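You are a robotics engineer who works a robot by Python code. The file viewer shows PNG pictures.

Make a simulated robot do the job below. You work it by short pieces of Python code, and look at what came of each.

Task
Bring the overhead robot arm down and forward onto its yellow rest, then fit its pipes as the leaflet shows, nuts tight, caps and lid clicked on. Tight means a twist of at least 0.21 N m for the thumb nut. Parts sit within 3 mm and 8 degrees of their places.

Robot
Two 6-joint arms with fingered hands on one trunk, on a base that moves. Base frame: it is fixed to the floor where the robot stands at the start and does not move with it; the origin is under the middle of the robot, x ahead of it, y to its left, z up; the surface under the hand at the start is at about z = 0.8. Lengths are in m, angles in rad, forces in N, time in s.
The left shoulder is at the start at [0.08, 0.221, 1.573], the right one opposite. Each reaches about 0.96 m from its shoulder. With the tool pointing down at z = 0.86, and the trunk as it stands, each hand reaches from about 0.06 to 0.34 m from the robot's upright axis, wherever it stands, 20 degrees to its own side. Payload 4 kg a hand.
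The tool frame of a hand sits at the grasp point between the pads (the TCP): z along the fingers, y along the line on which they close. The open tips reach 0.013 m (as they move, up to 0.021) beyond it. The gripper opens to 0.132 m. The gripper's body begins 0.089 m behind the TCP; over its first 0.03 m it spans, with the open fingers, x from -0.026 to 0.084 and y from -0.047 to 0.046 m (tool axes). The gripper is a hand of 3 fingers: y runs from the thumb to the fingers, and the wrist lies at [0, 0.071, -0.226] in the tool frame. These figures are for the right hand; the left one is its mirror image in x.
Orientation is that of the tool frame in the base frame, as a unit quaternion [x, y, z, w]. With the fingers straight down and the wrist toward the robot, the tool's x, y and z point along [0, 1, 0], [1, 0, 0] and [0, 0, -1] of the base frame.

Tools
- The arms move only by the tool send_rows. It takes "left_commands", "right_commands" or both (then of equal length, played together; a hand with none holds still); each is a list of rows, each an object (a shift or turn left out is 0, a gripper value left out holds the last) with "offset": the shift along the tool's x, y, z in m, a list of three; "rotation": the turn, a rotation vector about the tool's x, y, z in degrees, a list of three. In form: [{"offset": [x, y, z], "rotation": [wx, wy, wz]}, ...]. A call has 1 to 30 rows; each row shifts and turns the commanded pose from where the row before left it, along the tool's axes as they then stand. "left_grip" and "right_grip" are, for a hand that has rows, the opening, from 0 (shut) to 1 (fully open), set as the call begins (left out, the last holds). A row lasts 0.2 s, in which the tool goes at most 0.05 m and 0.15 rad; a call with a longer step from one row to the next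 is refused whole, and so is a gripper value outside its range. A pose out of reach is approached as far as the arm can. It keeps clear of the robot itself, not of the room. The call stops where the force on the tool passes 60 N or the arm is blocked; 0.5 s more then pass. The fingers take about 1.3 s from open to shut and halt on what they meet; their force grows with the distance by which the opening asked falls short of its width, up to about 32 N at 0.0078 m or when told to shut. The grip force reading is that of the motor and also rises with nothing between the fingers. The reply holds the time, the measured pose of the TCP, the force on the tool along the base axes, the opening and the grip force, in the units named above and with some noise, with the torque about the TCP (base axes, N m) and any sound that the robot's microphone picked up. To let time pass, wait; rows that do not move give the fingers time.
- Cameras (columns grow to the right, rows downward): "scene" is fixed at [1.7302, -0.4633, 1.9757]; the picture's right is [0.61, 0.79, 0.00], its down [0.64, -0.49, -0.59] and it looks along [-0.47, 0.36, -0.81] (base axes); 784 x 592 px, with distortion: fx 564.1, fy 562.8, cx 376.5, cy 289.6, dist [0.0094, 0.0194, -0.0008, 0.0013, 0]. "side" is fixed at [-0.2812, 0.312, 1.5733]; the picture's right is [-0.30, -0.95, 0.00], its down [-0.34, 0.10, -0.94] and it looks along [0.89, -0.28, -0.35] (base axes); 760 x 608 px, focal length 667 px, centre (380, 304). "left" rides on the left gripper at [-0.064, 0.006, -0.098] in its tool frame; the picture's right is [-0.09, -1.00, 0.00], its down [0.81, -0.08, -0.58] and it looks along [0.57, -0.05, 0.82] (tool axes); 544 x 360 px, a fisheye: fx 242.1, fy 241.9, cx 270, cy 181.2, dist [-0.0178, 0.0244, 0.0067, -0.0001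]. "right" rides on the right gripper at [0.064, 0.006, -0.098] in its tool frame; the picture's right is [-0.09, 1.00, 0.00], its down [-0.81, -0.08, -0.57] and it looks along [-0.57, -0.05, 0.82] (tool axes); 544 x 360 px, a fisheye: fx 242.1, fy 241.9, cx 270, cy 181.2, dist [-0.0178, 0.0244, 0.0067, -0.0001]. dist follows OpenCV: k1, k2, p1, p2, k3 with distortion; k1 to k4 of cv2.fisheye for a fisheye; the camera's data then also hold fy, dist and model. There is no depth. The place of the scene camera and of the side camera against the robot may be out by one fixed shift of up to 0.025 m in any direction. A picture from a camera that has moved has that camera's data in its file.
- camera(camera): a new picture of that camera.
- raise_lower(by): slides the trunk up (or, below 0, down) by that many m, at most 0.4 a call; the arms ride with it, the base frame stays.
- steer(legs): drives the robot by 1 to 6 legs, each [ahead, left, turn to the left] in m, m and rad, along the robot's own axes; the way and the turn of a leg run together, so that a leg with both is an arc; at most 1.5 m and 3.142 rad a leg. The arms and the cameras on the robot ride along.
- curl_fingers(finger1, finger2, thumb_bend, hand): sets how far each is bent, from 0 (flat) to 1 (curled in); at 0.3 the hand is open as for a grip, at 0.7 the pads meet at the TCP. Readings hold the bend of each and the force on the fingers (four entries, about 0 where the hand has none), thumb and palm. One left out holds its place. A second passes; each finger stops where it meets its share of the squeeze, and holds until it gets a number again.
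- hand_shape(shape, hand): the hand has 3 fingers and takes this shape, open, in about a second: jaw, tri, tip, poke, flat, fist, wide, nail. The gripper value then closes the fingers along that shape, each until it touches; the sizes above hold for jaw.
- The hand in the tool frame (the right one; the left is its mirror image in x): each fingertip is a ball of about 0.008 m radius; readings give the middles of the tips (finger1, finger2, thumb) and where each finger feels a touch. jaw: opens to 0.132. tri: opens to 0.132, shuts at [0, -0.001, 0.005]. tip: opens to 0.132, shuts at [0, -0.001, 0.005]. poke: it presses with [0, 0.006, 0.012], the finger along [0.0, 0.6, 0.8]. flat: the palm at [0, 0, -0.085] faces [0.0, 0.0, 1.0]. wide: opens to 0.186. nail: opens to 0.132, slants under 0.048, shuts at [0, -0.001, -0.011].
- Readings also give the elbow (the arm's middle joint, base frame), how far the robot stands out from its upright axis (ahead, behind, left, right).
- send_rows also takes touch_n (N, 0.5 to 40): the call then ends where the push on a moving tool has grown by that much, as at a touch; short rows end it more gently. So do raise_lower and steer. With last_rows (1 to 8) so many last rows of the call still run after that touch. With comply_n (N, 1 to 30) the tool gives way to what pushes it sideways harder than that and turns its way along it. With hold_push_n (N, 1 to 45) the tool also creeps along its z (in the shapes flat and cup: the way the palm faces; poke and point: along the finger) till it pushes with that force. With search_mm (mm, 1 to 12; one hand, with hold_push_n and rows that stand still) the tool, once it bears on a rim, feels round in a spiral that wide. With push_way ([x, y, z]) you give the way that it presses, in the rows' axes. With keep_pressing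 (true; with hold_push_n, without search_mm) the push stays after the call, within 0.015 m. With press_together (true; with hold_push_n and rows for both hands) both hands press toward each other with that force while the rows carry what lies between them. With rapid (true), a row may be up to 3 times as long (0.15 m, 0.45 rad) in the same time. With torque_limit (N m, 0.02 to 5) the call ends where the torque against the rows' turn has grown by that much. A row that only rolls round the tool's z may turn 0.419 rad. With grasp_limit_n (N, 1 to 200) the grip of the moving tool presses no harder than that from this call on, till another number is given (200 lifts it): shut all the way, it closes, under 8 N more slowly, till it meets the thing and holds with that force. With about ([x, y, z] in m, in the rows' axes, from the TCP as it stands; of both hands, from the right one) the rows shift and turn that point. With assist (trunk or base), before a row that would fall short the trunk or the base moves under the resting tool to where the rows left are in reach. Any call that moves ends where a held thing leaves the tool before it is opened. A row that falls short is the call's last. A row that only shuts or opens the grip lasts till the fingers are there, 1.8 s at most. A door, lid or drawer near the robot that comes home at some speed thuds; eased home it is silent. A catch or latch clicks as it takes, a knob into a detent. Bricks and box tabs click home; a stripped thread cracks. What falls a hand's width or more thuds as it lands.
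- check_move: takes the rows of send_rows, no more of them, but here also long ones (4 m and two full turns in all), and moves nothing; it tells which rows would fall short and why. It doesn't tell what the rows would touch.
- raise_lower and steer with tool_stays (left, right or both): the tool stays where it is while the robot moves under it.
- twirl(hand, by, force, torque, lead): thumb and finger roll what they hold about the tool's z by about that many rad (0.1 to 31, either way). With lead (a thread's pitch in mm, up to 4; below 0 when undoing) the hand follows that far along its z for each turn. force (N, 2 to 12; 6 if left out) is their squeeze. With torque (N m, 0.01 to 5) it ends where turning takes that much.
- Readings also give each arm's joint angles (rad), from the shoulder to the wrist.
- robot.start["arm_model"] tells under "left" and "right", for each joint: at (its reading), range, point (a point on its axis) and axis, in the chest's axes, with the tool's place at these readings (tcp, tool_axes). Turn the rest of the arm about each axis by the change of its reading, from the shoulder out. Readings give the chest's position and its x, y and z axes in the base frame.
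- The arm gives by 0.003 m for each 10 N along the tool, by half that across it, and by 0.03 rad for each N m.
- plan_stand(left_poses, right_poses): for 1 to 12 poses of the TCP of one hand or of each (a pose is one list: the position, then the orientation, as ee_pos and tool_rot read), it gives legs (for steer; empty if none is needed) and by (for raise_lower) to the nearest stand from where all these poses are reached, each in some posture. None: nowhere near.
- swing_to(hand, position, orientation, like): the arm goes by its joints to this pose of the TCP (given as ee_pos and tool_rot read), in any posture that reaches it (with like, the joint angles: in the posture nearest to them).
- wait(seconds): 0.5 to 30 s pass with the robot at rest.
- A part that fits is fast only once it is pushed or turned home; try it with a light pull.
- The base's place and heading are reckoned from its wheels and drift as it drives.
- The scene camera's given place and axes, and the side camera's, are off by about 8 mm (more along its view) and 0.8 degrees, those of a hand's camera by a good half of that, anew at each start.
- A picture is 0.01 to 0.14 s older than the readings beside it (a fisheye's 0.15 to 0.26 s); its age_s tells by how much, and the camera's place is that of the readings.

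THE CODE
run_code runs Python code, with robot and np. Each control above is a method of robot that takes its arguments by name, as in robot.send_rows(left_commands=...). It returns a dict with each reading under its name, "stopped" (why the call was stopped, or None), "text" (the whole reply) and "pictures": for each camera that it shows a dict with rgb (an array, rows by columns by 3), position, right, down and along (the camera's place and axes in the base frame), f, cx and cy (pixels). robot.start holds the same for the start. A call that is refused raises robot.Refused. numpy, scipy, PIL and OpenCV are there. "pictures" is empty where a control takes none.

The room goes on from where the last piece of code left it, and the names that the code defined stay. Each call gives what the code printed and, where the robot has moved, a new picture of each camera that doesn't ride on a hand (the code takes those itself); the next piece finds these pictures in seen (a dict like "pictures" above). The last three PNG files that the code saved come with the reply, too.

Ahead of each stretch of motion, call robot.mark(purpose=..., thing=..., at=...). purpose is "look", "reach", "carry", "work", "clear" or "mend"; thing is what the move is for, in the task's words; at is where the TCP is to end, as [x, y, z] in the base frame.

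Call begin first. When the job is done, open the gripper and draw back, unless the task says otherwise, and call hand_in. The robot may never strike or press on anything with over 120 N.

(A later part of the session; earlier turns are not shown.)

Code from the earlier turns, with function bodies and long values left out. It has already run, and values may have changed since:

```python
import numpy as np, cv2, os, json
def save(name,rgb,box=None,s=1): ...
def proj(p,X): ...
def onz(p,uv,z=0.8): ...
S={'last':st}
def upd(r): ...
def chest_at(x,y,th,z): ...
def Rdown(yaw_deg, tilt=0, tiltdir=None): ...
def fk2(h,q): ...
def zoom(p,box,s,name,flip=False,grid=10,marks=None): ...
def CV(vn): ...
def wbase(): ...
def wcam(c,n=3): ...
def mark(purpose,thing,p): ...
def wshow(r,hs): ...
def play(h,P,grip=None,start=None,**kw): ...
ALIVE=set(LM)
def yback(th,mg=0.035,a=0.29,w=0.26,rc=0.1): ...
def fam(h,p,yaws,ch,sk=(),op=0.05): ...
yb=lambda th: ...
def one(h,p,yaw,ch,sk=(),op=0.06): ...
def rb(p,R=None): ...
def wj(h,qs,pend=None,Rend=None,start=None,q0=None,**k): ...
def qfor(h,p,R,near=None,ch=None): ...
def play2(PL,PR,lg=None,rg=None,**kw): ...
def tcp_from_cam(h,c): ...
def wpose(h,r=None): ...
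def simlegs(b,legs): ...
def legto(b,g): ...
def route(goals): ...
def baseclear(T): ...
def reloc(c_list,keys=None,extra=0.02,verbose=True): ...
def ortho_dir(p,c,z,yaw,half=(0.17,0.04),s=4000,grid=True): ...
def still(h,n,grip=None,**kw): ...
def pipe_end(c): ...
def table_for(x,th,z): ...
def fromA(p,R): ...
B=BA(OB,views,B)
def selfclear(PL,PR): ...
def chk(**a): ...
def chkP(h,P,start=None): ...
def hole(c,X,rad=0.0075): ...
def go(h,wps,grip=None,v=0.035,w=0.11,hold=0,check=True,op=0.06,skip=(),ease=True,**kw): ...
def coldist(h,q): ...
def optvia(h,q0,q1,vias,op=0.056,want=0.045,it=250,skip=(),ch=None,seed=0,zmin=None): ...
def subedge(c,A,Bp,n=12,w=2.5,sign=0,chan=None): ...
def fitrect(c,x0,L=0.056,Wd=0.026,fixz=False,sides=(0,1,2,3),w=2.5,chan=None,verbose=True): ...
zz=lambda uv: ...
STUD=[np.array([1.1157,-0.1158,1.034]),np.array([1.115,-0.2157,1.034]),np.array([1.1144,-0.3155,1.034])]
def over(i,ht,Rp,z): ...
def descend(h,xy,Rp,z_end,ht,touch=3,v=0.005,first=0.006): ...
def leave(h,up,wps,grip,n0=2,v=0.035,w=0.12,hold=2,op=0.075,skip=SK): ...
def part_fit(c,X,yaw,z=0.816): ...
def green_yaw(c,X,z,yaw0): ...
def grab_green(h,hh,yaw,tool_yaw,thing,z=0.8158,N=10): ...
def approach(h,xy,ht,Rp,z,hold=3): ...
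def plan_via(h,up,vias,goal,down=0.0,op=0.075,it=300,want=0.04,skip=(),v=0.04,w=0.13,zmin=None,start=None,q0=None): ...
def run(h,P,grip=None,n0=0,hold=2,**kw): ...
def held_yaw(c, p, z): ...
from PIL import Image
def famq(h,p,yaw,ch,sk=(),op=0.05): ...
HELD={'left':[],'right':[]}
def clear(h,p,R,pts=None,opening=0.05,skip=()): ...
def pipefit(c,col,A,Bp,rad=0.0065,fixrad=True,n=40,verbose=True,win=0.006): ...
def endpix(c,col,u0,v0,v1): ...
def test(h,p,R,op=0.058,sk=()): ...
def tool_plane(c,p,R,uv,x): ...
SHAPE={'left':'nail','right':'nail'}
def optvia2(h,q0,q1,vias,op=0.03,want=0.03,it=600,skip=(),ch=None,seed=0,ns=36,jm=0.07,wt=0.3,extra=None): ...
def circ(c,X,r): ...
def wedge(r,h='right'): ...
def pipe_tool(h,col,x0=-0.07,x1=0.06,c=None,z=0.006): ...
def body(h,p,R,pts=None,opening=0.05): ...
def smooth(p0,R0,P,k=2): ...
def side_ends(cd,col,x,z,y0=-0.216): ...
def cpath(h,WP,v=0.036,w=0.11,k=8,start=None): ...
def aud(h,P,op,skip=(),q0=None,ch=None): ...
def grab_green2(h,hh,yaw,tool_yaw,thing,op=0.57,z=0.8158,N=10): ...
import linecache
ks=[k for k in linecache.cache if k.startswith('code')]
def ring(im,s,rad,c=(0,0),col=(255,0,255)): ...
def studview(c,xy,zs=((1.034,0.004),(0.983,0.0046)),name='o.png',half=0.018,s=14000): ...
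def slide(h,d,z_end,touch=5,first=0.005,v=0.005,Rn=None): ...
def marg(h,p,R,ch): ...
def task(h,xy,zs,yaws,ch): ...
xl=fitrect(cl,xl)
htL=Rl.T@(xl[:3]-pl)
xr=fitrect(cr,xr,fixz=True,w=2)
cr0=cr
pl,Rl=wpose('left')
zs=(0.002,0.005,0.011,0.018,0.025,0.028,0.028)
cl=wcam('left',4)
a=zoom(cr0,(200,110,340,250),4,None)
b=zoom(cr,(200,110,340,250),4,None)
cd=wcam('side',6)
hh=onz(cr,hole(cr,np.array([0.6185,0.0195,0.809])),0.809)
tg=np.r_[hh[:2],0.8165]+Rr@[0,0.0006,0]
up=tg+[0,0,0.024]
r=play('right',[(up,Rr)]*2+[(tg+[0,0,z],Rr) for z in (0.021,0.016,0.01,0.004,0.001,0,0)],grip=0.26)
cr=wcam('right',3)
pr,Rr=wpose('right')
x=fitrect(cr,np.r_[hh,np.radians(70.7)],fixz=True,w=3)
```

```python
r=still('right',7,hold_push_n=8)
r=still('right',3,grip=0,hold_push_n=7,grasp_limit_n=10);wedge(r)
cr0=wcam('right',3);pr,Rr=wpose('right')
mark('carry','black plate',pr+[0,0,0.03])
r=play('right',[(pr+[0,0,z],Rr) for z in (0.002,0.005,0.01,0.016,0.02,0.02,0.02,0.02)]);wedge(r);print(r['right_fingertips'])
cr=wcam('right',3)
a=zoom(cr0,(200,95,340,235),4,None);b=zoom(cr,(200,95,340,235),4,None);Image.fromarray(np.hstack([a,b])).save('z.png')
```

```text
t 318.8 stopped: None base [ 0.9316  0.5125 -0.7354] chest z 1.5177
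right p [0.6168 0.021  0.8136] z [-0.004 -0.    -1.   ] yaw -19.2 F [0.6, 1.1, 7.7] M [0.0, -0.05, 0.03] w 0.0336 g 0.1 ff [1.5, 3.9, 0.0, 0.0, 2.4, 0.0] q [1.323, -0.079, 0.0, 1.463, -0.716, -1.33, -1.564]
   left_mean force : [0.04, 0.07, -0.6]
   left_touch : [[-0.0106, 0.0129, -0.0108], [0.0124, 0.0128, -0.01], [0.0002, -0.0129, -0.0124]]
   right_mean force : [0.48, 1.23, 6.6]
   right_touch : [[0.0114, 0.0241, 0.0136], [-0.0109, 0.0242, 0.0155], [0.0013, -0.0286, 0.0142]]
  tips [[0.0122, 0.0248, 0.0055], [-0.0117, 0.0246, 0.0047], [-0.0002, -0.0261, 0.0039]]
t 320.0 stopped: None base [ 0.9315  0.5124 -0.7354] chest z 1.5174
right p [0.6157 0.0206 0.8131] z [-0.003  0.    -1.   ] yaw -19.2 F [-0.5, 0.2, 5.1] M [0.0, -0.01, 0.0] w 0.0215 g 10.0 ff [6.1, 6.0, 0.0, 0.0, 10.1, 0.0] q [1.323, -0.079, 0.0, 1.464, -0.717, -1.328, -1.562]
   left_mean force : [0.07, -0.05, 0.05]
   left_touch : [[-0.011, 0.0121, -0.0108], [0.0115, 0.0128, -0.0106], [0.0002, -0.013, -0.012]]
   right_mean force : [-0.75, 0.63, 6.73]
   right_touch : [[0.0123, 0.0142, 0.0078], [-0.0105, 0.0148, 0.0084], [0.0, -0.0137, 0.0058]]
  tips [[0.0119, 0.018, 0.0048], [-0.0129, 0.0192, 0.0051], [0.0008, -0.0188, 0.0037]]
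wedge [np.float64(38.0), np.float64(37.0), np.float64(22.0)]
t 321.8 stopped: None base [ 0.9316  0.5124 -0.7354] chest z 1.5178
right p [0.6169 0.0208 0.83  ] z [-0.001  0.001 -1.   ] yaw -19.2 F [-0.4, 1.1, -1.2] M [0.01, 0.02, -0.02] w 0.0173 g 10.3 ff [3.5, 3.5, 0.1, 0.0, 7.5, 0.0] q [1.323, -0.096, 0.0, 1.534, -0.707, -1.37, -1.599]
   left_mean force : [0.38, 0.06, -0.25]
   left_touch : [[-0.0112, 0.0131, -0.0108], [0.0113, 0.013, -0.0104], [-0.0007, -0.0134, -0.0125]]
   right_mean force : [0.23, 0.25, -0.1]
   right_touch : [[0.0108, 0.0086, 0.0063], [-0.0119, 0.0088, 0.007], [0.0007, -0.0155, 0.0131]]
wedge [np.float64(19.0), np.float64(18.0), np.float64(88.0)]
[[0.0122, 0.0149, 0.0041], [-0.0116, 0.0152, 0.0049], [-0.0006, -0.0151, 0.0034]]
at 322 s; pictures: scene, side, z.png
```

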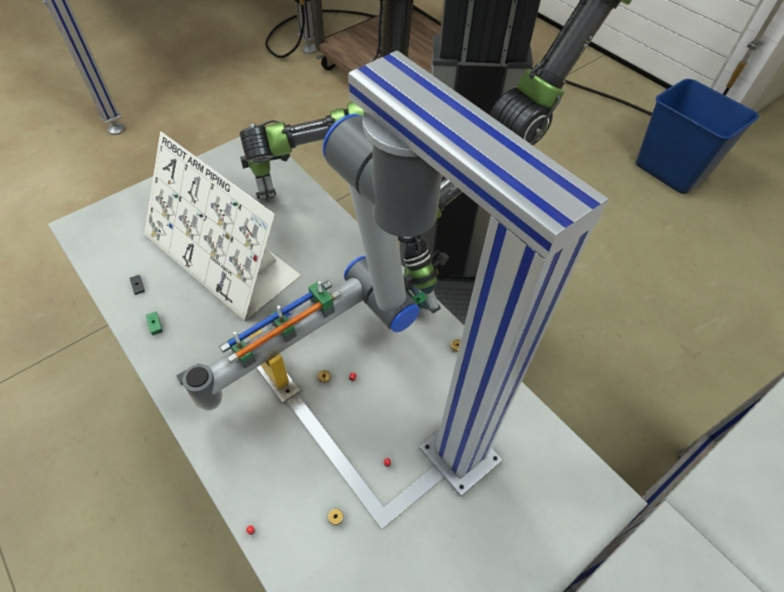

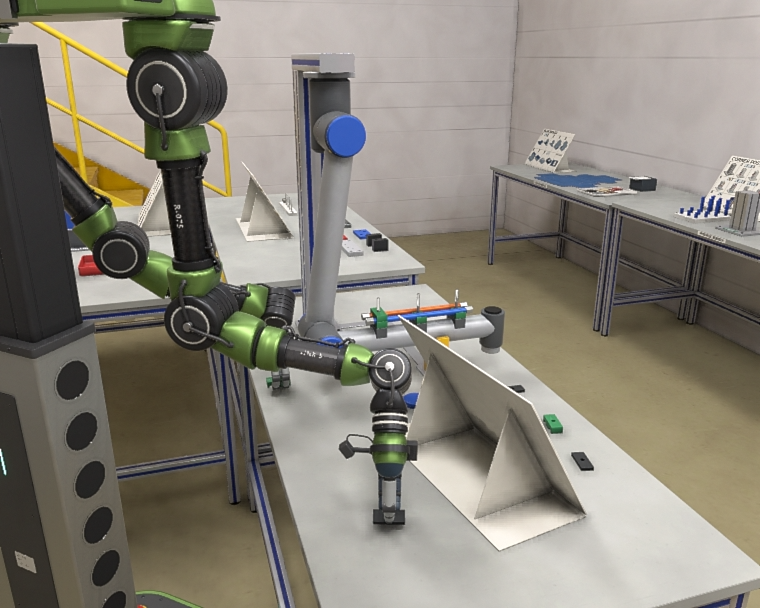

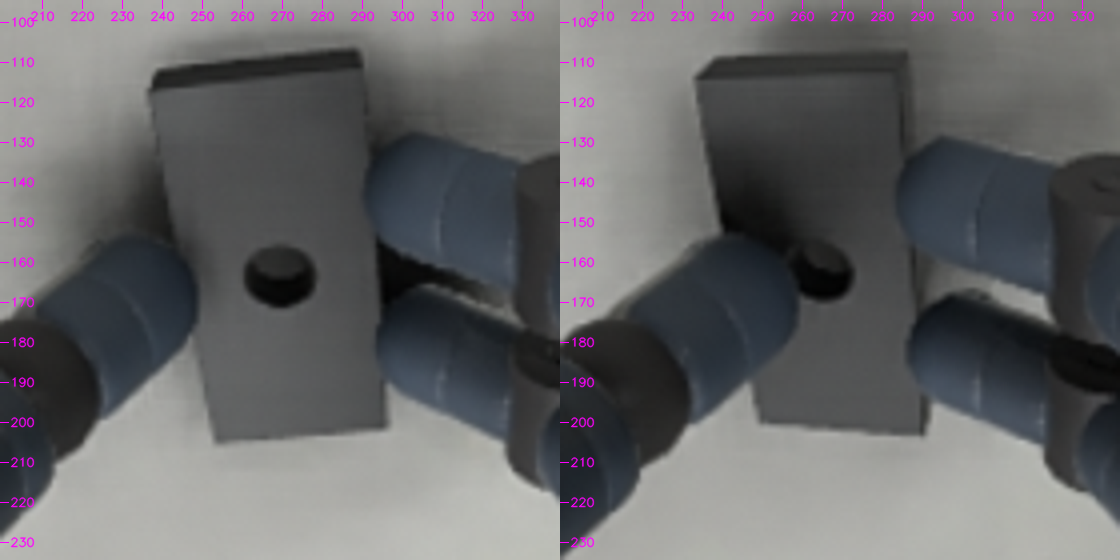

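```python
pr,Rr=wpose('right');mark('mend','black plate',[0.616,0.021,0.802])
r=play('right',[(pr+[0,0,-z],Rr) for z in (0.004,0.008,0.011,0.013)],touch_n=2)
r=upd(robot.hand_shape(shape='nail',hand='right'));SHAPE['right']='nail';wshow(r,['right'])
cr=wcam('right',3);pr,Rr=wpose('right');hh=onz(cr,hole(cr,np.array([0.615,0.021,0.808]),rad=0.01),0.808);print(hh)
Image.fromarray(ortho_dir(cr,hh,0.808,71,(0.04,0.03),10000)).save('o.png')
```

```text
t 323.2 stopped: None base [ 0.9316  0.5124 -0.7354] chest z 1.5178
right p [0.6176 0.0223 0.8191] z [-0.003  0.002 -1.   ] yaw -19.1 F [0.2, -0.2, 1.1] M [-0.02, 0.02, -0.01] w 0.0168 g 10.2 ff [3.8, 3.8, 0.1, 0.0, 7.3, 0.0] q [1.321, -0.087, 0.0, 1.489, -0.712, -1.342, -1.574]
   left_touch : [[-0.0107, 0.012, -0.0104], [0.0112, 0.0126, -0.0106], [0.0002, -0.013, -0.0125]]
   right_touch : [[0.0114, 0.0092, 0.0058], [-0.0121, 0.009, 0.0061], [-0.0001, -0.016, 0.0129]]
t 324.1 stopped: None base [ 0.9315  0.5124 -0.7354] chest z 1.5177
right p [0.6173 0.0205 0.8175] z [-0.002  0.002 -1.   ] yaw -19.1 F [-0.4, 0.3, 0.1] M [0.01, 0.03, -0.01] w 0.1316 g 0.1 ff [0.0, 0.1, 0.0, 0.0, 0.1, 0.1] q [1.323, -0.087, 0.0, 1.487, -0.712, -1.34, -1.574]
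   left_touch : [[-0.0106, 0.0132, -0.011], [0.0123, 0.0125, -0.0104], [0.0001, -0.0127, -0.0121]]
[0.6127 0.0226 0.808 ]
at 324 s; pictures: scene, side, o.png
```

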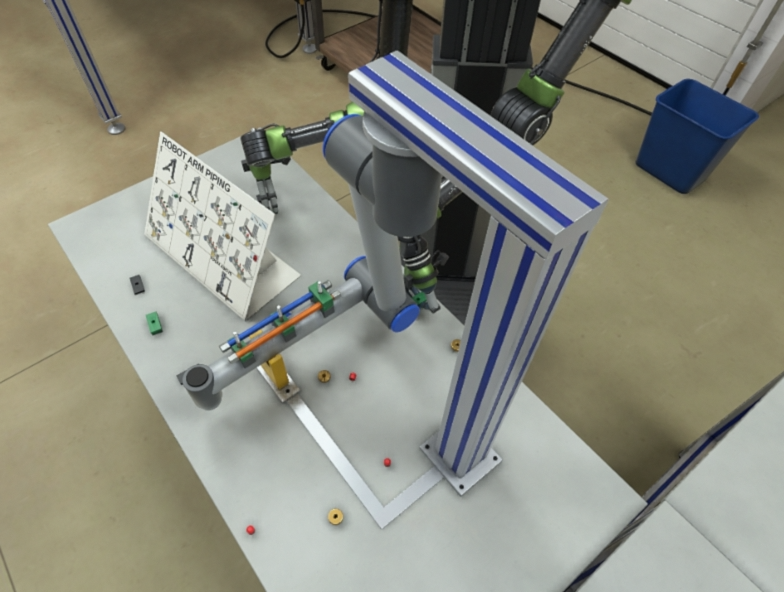

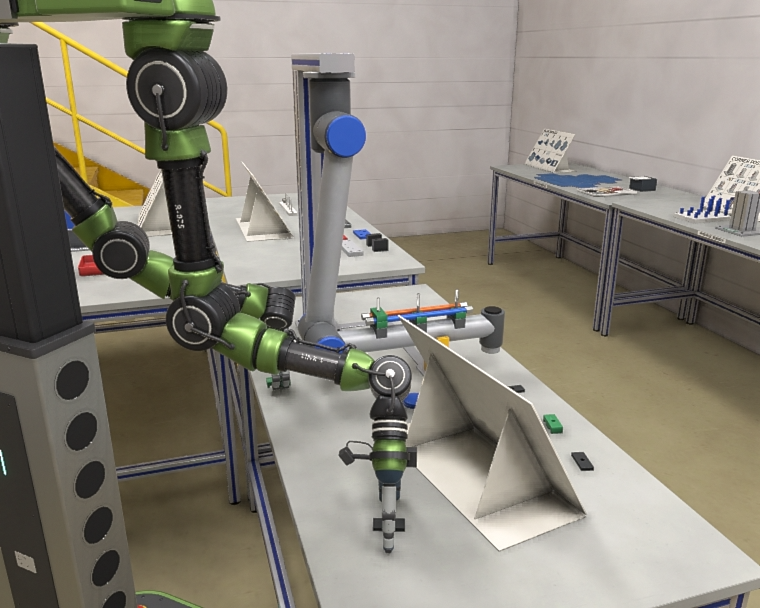

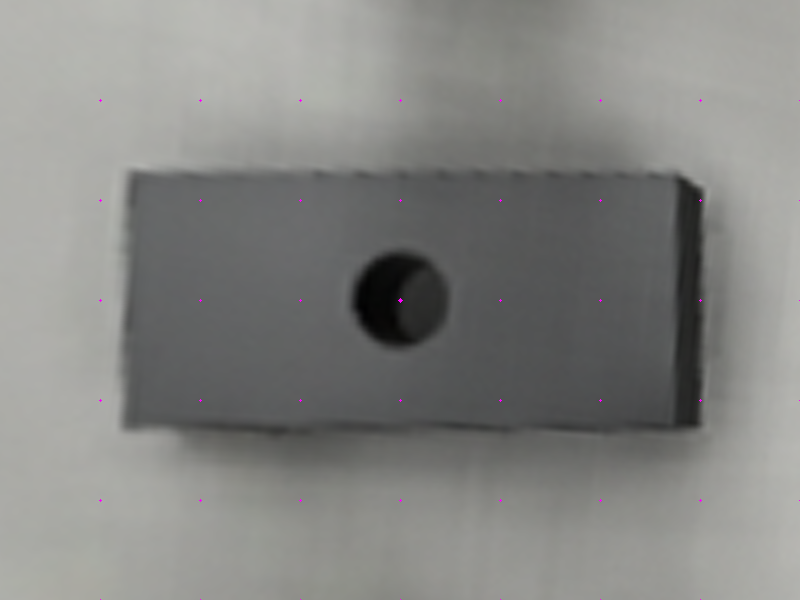

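```python
def platefit(c,x0,fixz=False,w=3,L=0.0551,Wd=0.0254): return fitrect(c,x0,L=L,Wd=Wd,fixz=fixz,w=w)
x=platefit(cr,np.r_[hh,np.radians(70.8)],w=2)
Rr=Rdown(np.degrees(x[3])-90);tg=np.r_[x[:2],x[2]-0.0045]+Rr@[0,0.0005,0];print(tg)
up=np.r_[tg[:2],pr[2]]
r=play('right',[(up,Rr)]*4+[(tg+[0,0,z],Rr) for z in (0.011,0.006,0.002,0,0)],grip=0.26);print(r['right_fingertips'])
cr=wcam('right',3);pr,Rr=wpose('right');x=platefit(cr,x,w=2.5);print('plate top in tool',Rr.T@(x[:3]-pr))
zoom(cr,(200,95,340,235),6,'z.png')
```

```text
rect [0.6127 0.0229 0.8084] yaw 70.74 med res 0.22 [12, 12, 12, 12]
[0.6132 0.0227 0.8039]
t 326.5 stopped: None base [ 0.9316  0.5124 -0.7354] chest z 1.5178
right p [0.614  0.0232 0.8043] z [-0.002  0.002 -1.   ] yaw -19.2 F [-0.4, -0.4, -0.2] M [0.01, 0.0, 0.01] w 0.035 g 0.0 ff [0.0, 0.0, 0.0, 0.0, 0.0, 0.0] q [1.337, -0.075, 0.0, 1.433, -0.719, -1.3, -1.557]
   left_touch : [[-0.0108, 0.0128, -0.0103], [0.0114, 0.0126, -0.0115], [-0.0001, -0.0126, -0.0125]]
[[0.0124, 0.026, -0.0101], [-0.0118, 0.0252, -0.0118], [0.0003, -0.0259, -0.0114]]
rect [0.614  0.0237 0.8095] yaw 71.18 med res 0.31 [12, 12, 11, 12]
plate top in tool [ 0.0005 -0.0001 -0.0053]
at 327 s; pictures: scene, side, z.png
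```

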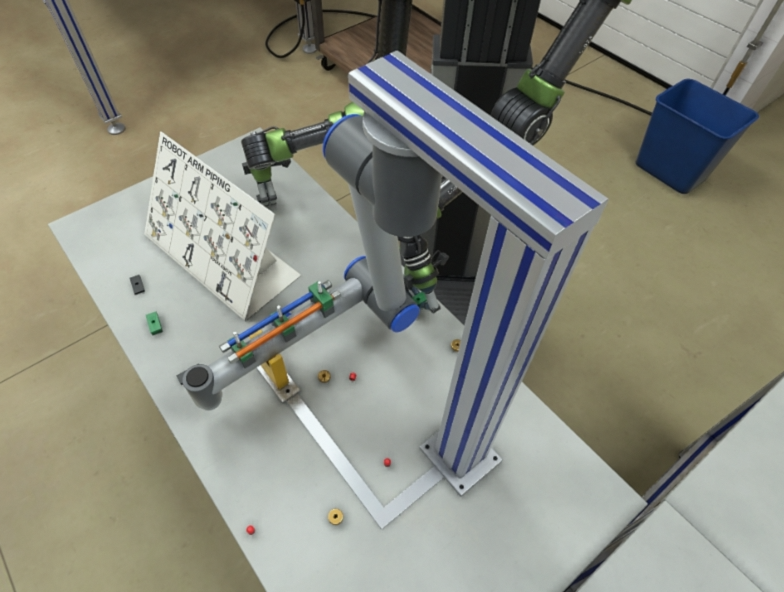

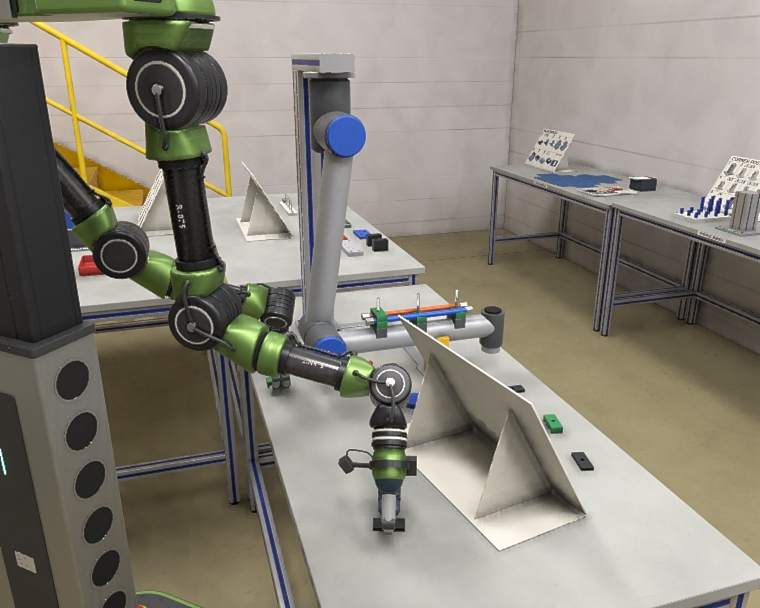

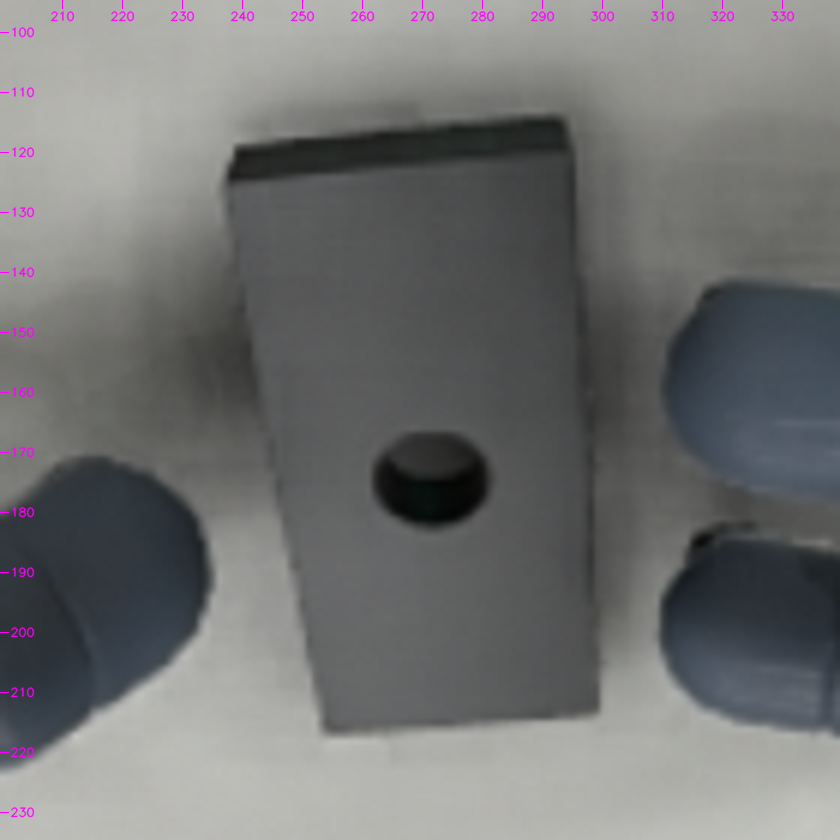

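```python
r=upd(robot.send_rows(right_commands=[{'offset':[0,0,0.0015]},{}]))
r=still('right',4,grip=0,grasp_limit_n=10);cr0=wcam('right',3)
pr,Rr=wpose('right');mark('carry','black plate',pr+[0,0,0.03])
r=play('right',[(pr+[0,0,z],Rr) for z in (0.002,0.005,0.01,0.016,0.02,0.02,0.02,0.02)]);print(r['right_fingertips'])
cr=wcam('right',3)
a=zoom(cr0,(200,95,340,235),4,None);b=zoom(cr,(200,95,340,235),4,None);Image.fromarray(np.hstack([a,b])).save('z.png')
```

```text
t 329.1 stopped: None base [ 0.9316  0.5124 -0.7354] chest z 1.5178
right p [0.6137 0.0233 0.8038] z [-0.003  0.002 -1.   ] yaw -19.2 F [0.5, 0.3, 2.6] M [0.03, 0.02, -0.03] w 0.0149 g 9.6 ff [4.9, 4.7, 0.0, 0.1, 10.1, 0.1] q [1.337, -0.073, 0.0, 1.429, -0.721, -1.297, -1.555]
   left_mean force : [-0.24, 0.1, -0.07]
   left_touch : [[-0.011, 0.013, -0.0106], [0.0119, 0.0124, -0.0115], [-0.0003, -0.0127, -0.0128]]
   right_mean force : [0.02, -0.1, 1.7]
   right_touch : [[0.0112, 0.0108, -0.0033], [-0.0121, 0.0106, -0.0031], [0.0011, -0.0149, -0.0016]]
  tips [[0.0117, 0.0165, -0.0098], [-0.0124, 0.0169, -0.0102], [-0.0001, -0.0159, -0.0119]]
t 330.8 stopped: None base [ 0.9316  0.5124 -0.7354] chest z 1.5178
right p [0.6147 0.0245 0.8227] z [-0.002  0.001 -1.   ] yaw -19.2 F [-0.8, -0.1, -0.1] M [0.0, -0.01, -0.02] w 0.0148 g 10.2 ff [4.5, 4.3, 0.0, 0.1, 9.4, 0.1] q [1.335, -0.093, 0.0, 1.506, -0.71, -1.344, -1.593]
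   left_mean force : [0.61, -0.17, -0.04]
   left_touch : [[-0.0112, 0.0127, -0.0112], [0.0123, 0.0131, -0.011], [-0.0003, -0.0128, -0.012]]
   right_mean force : [-0.01, 0.16, -0.08]
   right_touch : [[0.0106, 0.0109, -0.0027], [-0.0118, 0.0112, -0.0031], [0.0012, -0.0152, -0.002]]
[[0.0117, 0.0165, -0.0098], [-0.0124, 0.0169, -0.0102], [-0.0001, -0.0159, -0.0119]]
at 331 s; pictures: scene, side, z.png
```

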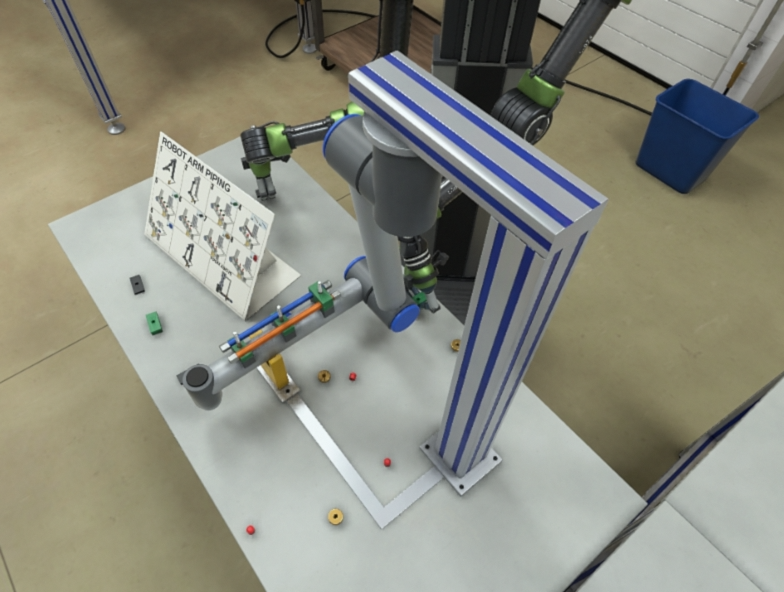

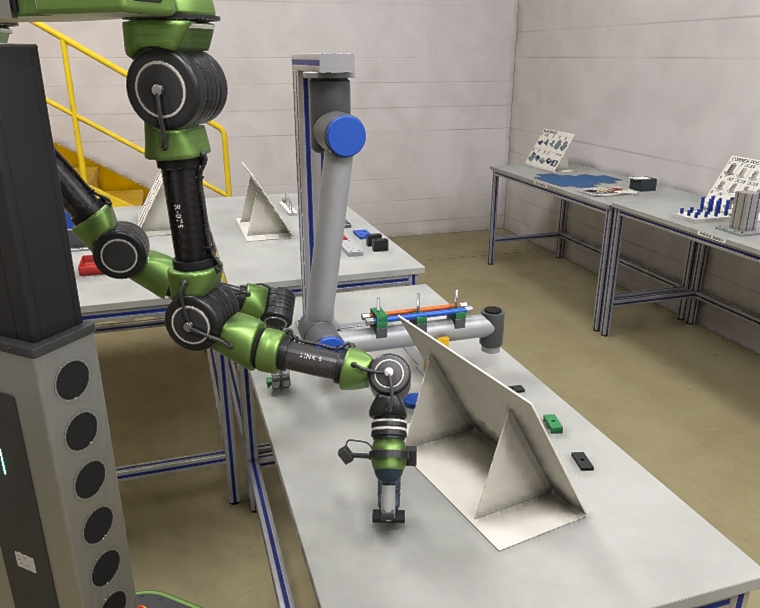

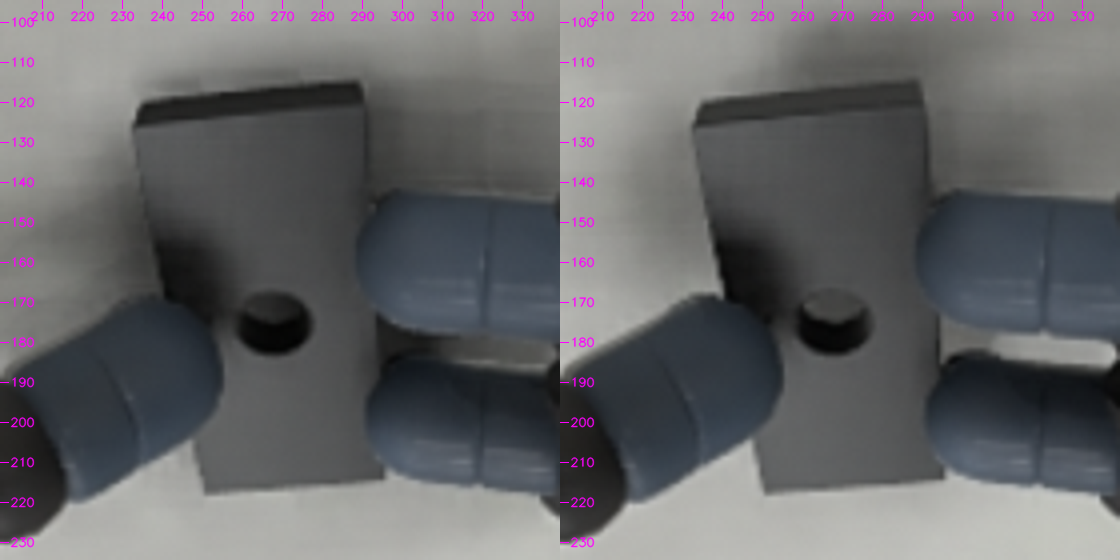

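```python
def platepx(c):
    from scipy.ndimage import map_coordinates
    g=c['rgb'].astype(float).mean(2);out=[]
    for u,v0,v1 in ((272,210,222),(248,119,129),(278,116,126)):
        s=np.arange(v0,v1,0.1);v=np.mean([map_coordinates(g,[s,np.full_like(s,u+k)],order=3) for k in(-2,-1,0,1,2)],0);gr=np.abs(np.gradient(v));out.append(round(float(s[gr.argmax()]),2))
    return out
print(platepx(cr0),platepx(cr))
mark('carry','upper green clamp half',[1.115,-0.216,1.0])
r=upd(robot.raise_lower(by=0.062));wshow(r,['left','right'])
cr=wcam('right',3);print(platepx(cr))
HELD['left']=[((x,0,-0.009),0.015) for x in (-0.016,0,0.016)];HELD['right']=[((x,-0.002,0),0.014) for x in (-0.016,0,0.016)]
gl=rb([0.42,0.10,1.05],Rdown(192));gr_=rb([0.25,-0.42,0.98],Rdown(95))
pl,Rl=wpose('left');pr,Rr=wpose('right');print(gl[0],gr_[0])
PL=cpath('left',[(pl+[0.015,0.045,0.045],172),(gl[0],gl[1])],v=0.025)
PR=cpath('right',[(pr+[0.06,0.03,0.06],5),(gr_[0],gr_[1])],v=0.025,w=0.085)
qL=aud('left',PL,0.023);qR=aud('right',PR,0.015);print(selfclear(PL,PR),chkP('left',PL),chkP('right',PR))
F=(1.12,-0.77,np.radians(95))
goals=[(0.8,0.525,np.radians(-30)),(0.14,0.56,0),(-0.08,0.34,0),(-0.08,-0.52,0),(0.42,-1.02,np.pi/2),F]
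L=route(goals);T=simlegs(wbase(),L);print(np.round(L,3),baseclear(T))
m={}
for h,q in (('left',qL),('right',qR)):
    w=(9,)
    for b in T[::12]:
        cp,cR=chest_at(*b,1.58);p_,R_,pts,_=fk2(h,q);w=min(w,clear(h,cR@p_+cp,cR@R_,pts@cR.T+cp,0.025)+(b.round(2).tolist(),))
    print(h,w)
```

```text
[217.0, 124.5, 116.0] [216.7, 124.6, 122.3]
t 332.2 stopped: None base [ 0.9315  0.5124 -0.7354] chest z 1.5794
left p [1.1734 0.1185 0.8743] z [ 0.004  0.002 -1.   ] yaw 178.2 F [0.6, -0.3, -0.1] M [0.02, 0.02, -0.02] w 0.0227 g 9.0 ff [3.5, 3.8, 0.1, 0.0, 7.3, 0.1] q [-0.908, 0.44, 0.0, 0.775, -0.728, -1.325, -1.306]
right p [0.6138 0.0237 0.8837] z [-0.002  0.001 -1.   ] yaw -19.3 F [0.0, -0.9, -0.4] M [0.01, -0.02, -0.01] w 0.0148 g 9.7 ff [4.6, 4.2, 0.1, 0.0, 9.5, 0.0] q [1.335, -0.091, 0.0, 1.504, -0.71, -1.344, -1.592]
   left_touch : [[-0.0112, 0.0128, -0.011], [0.012, 0.013, -0.0112], [0.0001, -0.0132, -0.0115]]
   right_touch : [[0.0108, 0.0113, -0.0029], [-0.0123, 0.0113, -0.003], [0.001, -0.0149, -0.0024]]
[216.6, 119.0, 116.0]
[1.31   0.3048 1.05  ] [0.8351 0.0332 0.98  ]
left 14 clear [35, 53, 67, 83, 101, 119, 137, 156, 175, 194, 213, 233, 248, 255] (0.035, 'hand-elbow') ikerr 0.0001 jm 0.5 col 0.155 dq 0.2 qend [-0.45 -0.18  0.    2.07 -0.42 -1.33 -2.5 ]
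right 17 clear [75, 88, 101, 113, 122, 129, 135, 136, 133, 130, 126, 122, 117, 111, 104, 98, 94] (0.075, 'held-table') ikerr 0.0001 jm 0.48 col 0.04 dq 0.09 qend [ 0.65 -0.46  0.    2.08 -0.55 -1.17 -2.2 ]
CHECK: right hand would fall short: row 12, 13, 14, 15, 16, 17 (row 12: the arm would meet the robot's body; short by 0.012 m and 0.052 rad; the last pose is in reach with the trunk moved by -0.15 m; with assist the robot looks for a place from which the rows are in reach)
right fingertips at the last pose, as now bent (base frame): [[0.824, 0.051, 0.992], [0.843, 0.037, 0.992], [0.814, 0.018, 0.994]]
0.15 True False
[[-0.114 -0.067  0.212]
 [-0.654 -0.139  0.524]
 [-0.22  -0.22   0.   ]
 [ 0.    -0.86   0.   ]
 [ 0.    -0.785  1.571]
 [ 0.219 -0.71   0.087]] 0.03212250099967533
left (0.085, 'fing-leaf', [-0.08, -0.28, -0.0])
right (0.088, 'fing-leaf', [0.92, 0.51, -0.72])
at 332 s; pictures: scene, side
```

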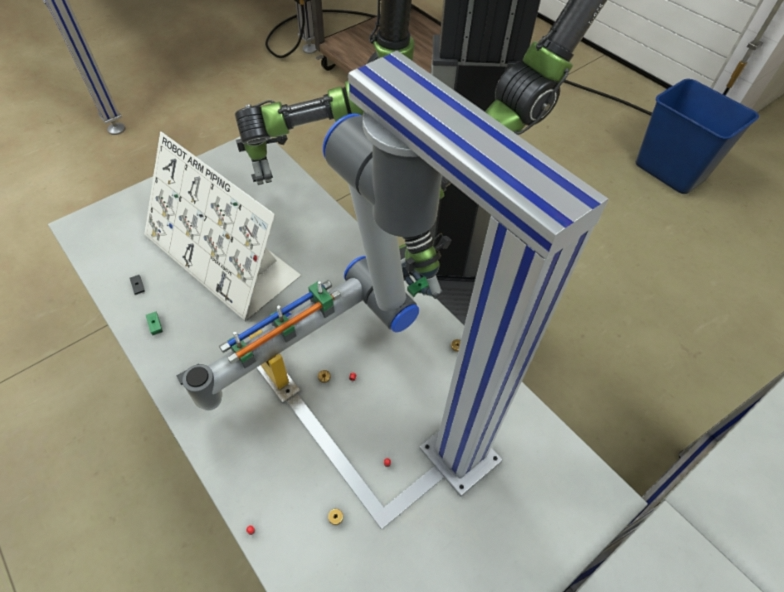

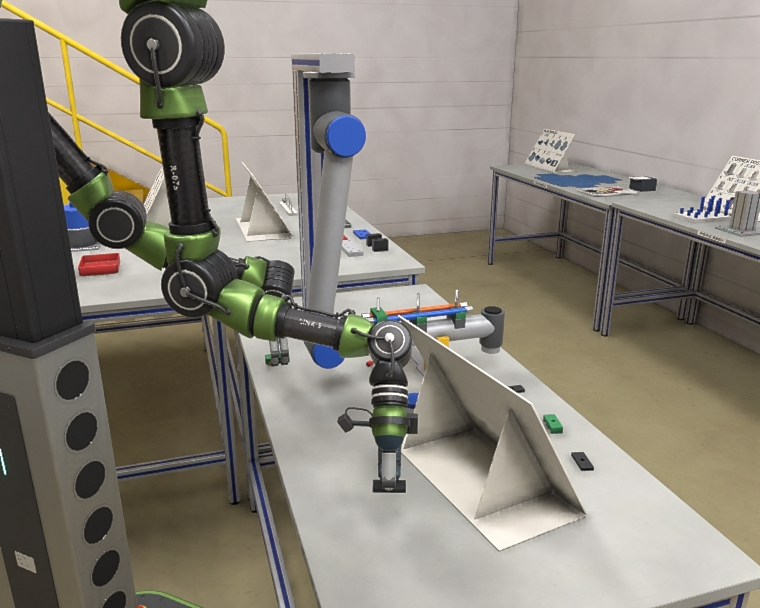

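```python
gr_=rb([0.17,-0.55,0.94],Rdown(42))
PR=cpath('right',[(gr_[0],gr_[1])],v=0.012,w=0.04)
qR=aud('right',PR,0.015);print(selfclear(PL,PR),chkP('left',PL),chkP('right',PR))
for h,q in (('left',qL),('right',qR)):
    w=(9,)
    for b in T[::12]:
        cp,cR=chest_at(*b,1.58);p_,R_,pts,_=fk2(h,q);w=min(w,clear(h,cR@p_+cp,cR@R_,pts@cR.T+cp,0.025)+(b.round(2).tolist(),))
    print(h,w)
print(baseclear(T[:4]),baseclear(T[200:]))
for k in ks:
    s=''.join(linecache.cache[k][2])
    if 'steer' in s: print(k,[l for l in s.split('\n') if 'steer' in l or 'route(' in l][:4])
```

```text
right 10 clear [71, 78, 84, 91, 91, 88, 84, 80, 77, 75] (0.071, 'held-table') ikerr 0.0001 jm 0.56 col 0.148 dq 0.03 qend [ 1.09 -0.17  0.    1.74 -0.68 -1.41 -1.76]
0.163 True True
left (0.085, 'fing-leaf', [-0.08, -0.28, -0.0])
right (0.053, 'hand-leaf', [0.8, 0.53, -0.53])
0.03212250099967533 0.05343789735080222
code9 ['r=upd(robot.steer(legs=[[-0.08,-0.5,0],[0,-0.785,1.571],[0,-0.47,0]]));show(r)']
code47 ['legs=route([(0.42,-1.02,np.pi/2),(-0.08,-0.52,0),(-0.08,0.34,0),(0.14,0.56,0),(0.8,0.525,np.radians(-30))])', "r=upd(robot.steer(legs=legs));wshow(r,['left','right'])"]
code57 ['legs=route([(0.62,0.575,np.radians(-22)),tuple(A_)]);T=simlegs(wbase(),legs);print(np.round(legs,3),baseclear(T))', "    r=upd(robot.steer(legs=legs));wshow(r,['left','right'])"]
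at 332 s; pictures: scene, side
```

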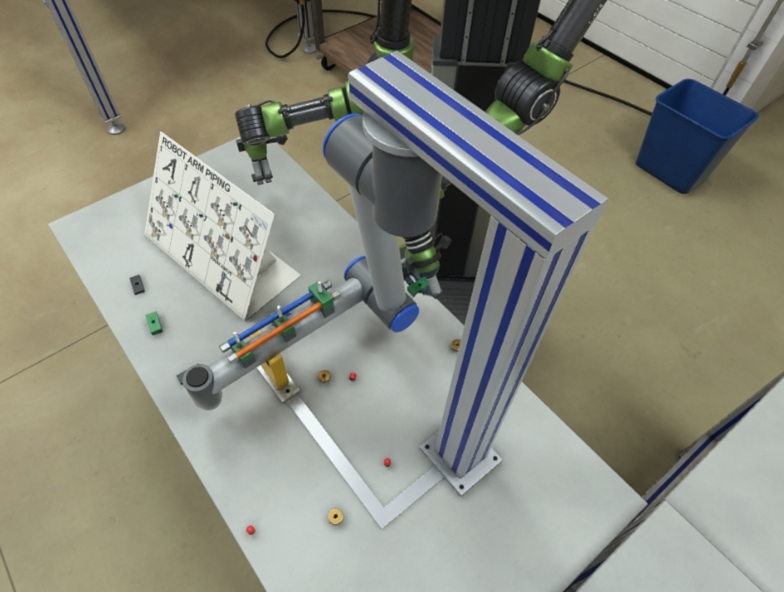

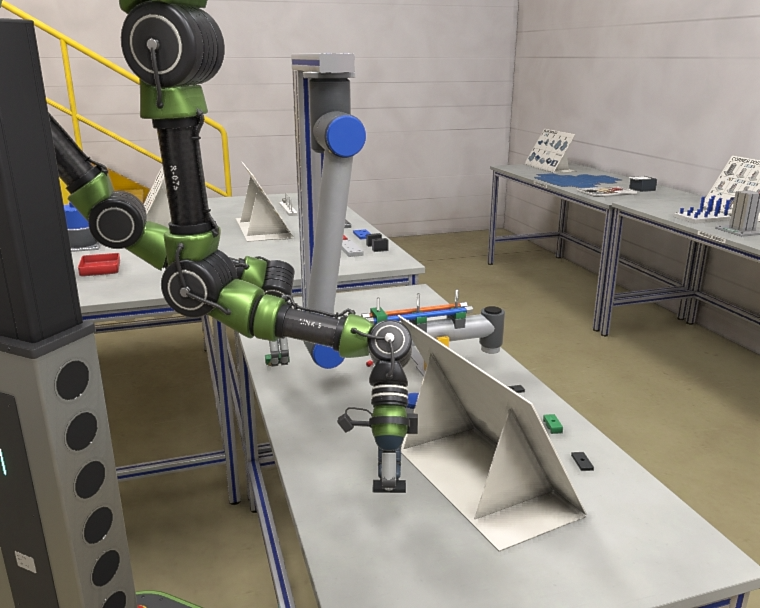

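```python
goals=[(0.62,0.575,np.radians(-22)),(0.14,0.56,0),(-0.08,0.34,0),(-0.08,-0.52,0),(0.42,-1.02,np.pi/2),F]
L=route(goals);T=simlegs(wbase(),L);print(baseclear(T))
for h,q in (('left',qL),('right',qR)):
    w=(9,)
    for b in T[::12]:
        cp,cR=chest_at(*b,1.58);p_,R_,pts,_=fk2(h,q);w=min(w,clear(h,cR@p_+cp,cR@R_,pts@cR.T+cp,0.025)+(b.round(2).tolist(),))
    print(h,w);assert w[0]>0.04
mark('carry','upper green clamp half',[1.115,-0.216,1.0])
r=play2(PL,PR);assert r['stopped'] is None
cr=wcam('right',2);print(platepx(cr));crA=cr
r=upd(robot.steer(legs=[[float(a) for a in l] for l in L[:3]]));wshow(r,['left','right'])
cr=wcam('right',3);cl=wcam('left',3);print(platepx(cr),hole(cl,wpose('left')[0]+wpose('left')[1]@htL),S['holeL'])
a=zoom(crA,(200,95,340,235),4,None);b=zoom(cr,(200,95,340,235),4,None);Image.fromarray(np.hstack([a,b])).save('z.png')
```

```text
0.03258331370182625
left (0.085, 'fing-leaf', [-0.08, -0.28, 0.0])
right (0.072, 'hand-leaf', [0.93, 0.51, -0.73])
t 335.5 stopped: None base [ 0.9315  0.5124 -0.7354] chest z 1.5793
left p [1.3114 0.3064 1.0507] z [ 0.004 -0.    -1.   ] yaw 150.2 F [-0.8, 0.4, 0.3] M [0.04, -0.01, 0.01] w 0.0212 g 9.1 ff [4.0, 4.0, 0.0, 0.0, 8.0, 0.0] q [-0.457, -0.194, 0.0, 2.087, -0.424, -1.332, -2.491]
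right p [ 0.6892 -0.0094  0.9417] z [ 0.007 -0.001 -1.   ] yaw -0.4 F [-0.5, -0.2, 0.0] M [-0.02, 0.02, 0.01] w 0.0148 g 10.4 ff [4.6, 4.2, 0.0, 0.0, 9.4, 0.0] q [1.105, -0.169, 0.0, 1.751, -0.672, -1.41, -1.78]
   left_touch : [[-0.0105, 0.0131, -0.0107], [0.0116, 0.012, -0.0116], [-0.0009, -0.0134, -0.0122]]
   right_touch : [[0.0112, 0.0111, -0.0034], [-0.0125, 0.0115, -0.0026], [0.001, -0.0144, -0.0019]]
[216.1, 119.0, 116.0]
t 342.7 stopped: None base [-0.0965  0.3391  0.0036] chest z 1.5793
left p [0.3242 0.4434 1.0515] z [ 0.002  0.001 -1.   ] yaw -167.6 F [-0.3, -0.1, 0.1] M [-0.03, 0.02, -0.02] w 0.0227 g 9.4 ff [4.5, 4.1, 0.1, 0.0, 8.5, 0.0] q [-0.459, -0.192, 0.0, 2.087, -0.426, -1.332, -2.489]
right p [ 0.0773 -0.211   0.9412] z [ 0.002 -0.001 -1.   ] yaw 42.0 F [-0.5, -0.3, -0.4] M [-0.01, 0.0, -0.01] w 0.0148 g 9.8 ff [4.4, 4.2, 0.0, 0.0, 8.9, 0.0] q [1.103, -0.171, 0.0, 1.752, -0.677, -1.41, -1.777]
   left_touch : [[-0.0112, 0.0124, -0.0113], [0.0117, 0.0128, -0.0114], [0.0004, -0.0126, -0.0129]]
   right_touch : [[0.0108, 0.0108, -0.0028], [-0.0116, 0.0113, -0.0028], [0.0011, -0.0149, -0.0022]]
[217.0, 119.0, 116.0] [285.8847 180.7044] [285.5787 180.2359]
at 343 s; pictures: scene, side, z.png
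```

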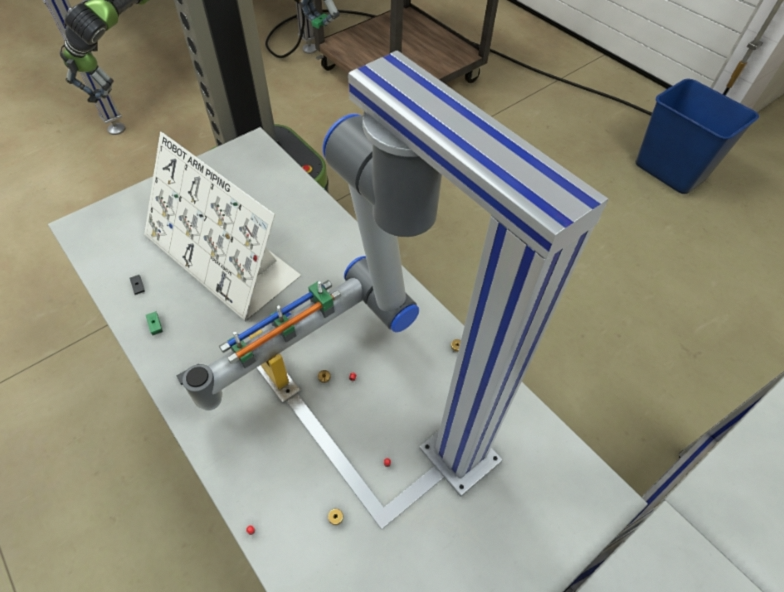

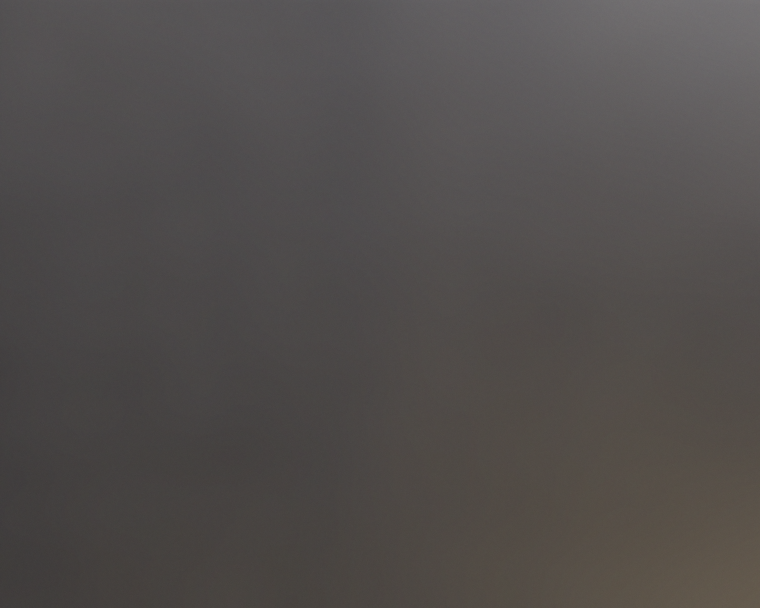

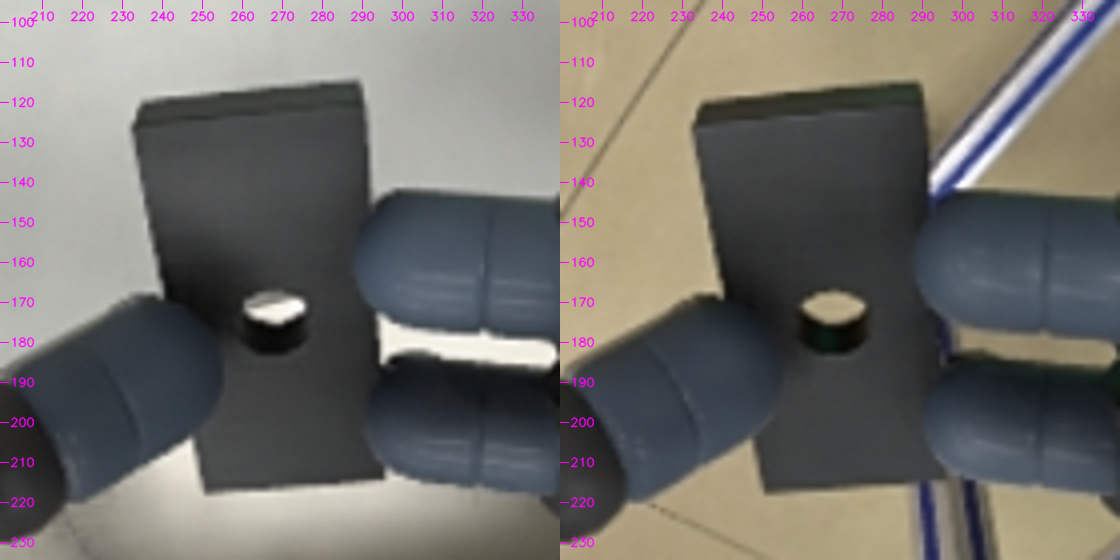

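```python
L=route([(-0.085,-0.52,0),(0.42,-1.02,np.pi/2),F]);print(np.round(L,3),baseclear(simlegs(wbase(),L)))
r=upd(robot.steer(legs=[[float(a) for a in l] for l in L]));r=upd(robot.wait(seconds=0.5));wshow(r,['left','right'])
cr=wcam('right',3);cl=wcam('left',4);print(platepx(cr),hole(cl,wpose('left')[0]+wpose('left')[1]@htL),S['holeL'])
for k in ('g2','pl3'): ALIVE.discard(k)
Image.fromarray(np.vstack([zoom(cl,(0,0,544,360),2,None,grid=0,marks=proj(cl,[B['X'][k] for k in ALIVE]+list(STUD))),zoom(cr,(0,0,544,360),2,None,grid=0,marks=proj(cr,[B['X'][k] for k in ALIVE]))])).save('z.png')
```

```text
[[ 0.01  -0.859 -0.004]
 [ 0.004 -0.789  1.571]
 [ 0.219 -0.71   0.087]] 0.1581542751972328
t 356.4 stopped: None base [ 1.1268 -0.7559  1.6796] chest z 1.5809
left p [ 0.978  -0.3497  1.0508] z [-0.001  0.004 -1.   ] yaw -71.6 F [0.1, 0.1, -0.5] M [0.0, -0.01, -0.01] w 0.023 g 8.8 ff [4.3, 3.8, 0.1, 0.0, 8.0, 0.0] q [-0.459, -0.192, 0.0, 2.087, -0.426, -1.332, -2.489]
right p [ 1.653  -0.5281  0.9417] z [-0.001  0.003 -1.   ] yaw 137.9 F [-0.2, 0.0, -1.2] M [0.0, 0.03, 0.03] w 0.0148 g 9.8 ff [4.1, 3.9, 0.1, 0.1, 8.4, 0.0] q [1.103, -0.171, 0.0, 1.752, -0.677, -1.41, -1.777]
   left_mean force : [0.29, 0.18, 0.03]
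   left_touch : [[-0.011, 0.0126, -0.0103], [0.0122, 0.0127, -0.0108], [0.0002, -0.0134, -0.0131]]
   right_mean force : [-0.07, -0.32, -0.42]
   right_touch : [[0.0115, 0.0117, -0.0027], [-0.0115, 0.0105, -0.0025], [0.0004, -0.0151, -0.0012]]
[217.3, 125.6, 116.5] [285.2391 179.9593] [285.5787 180.2359]
at 356 s; pictures: scene, side, z.png
```

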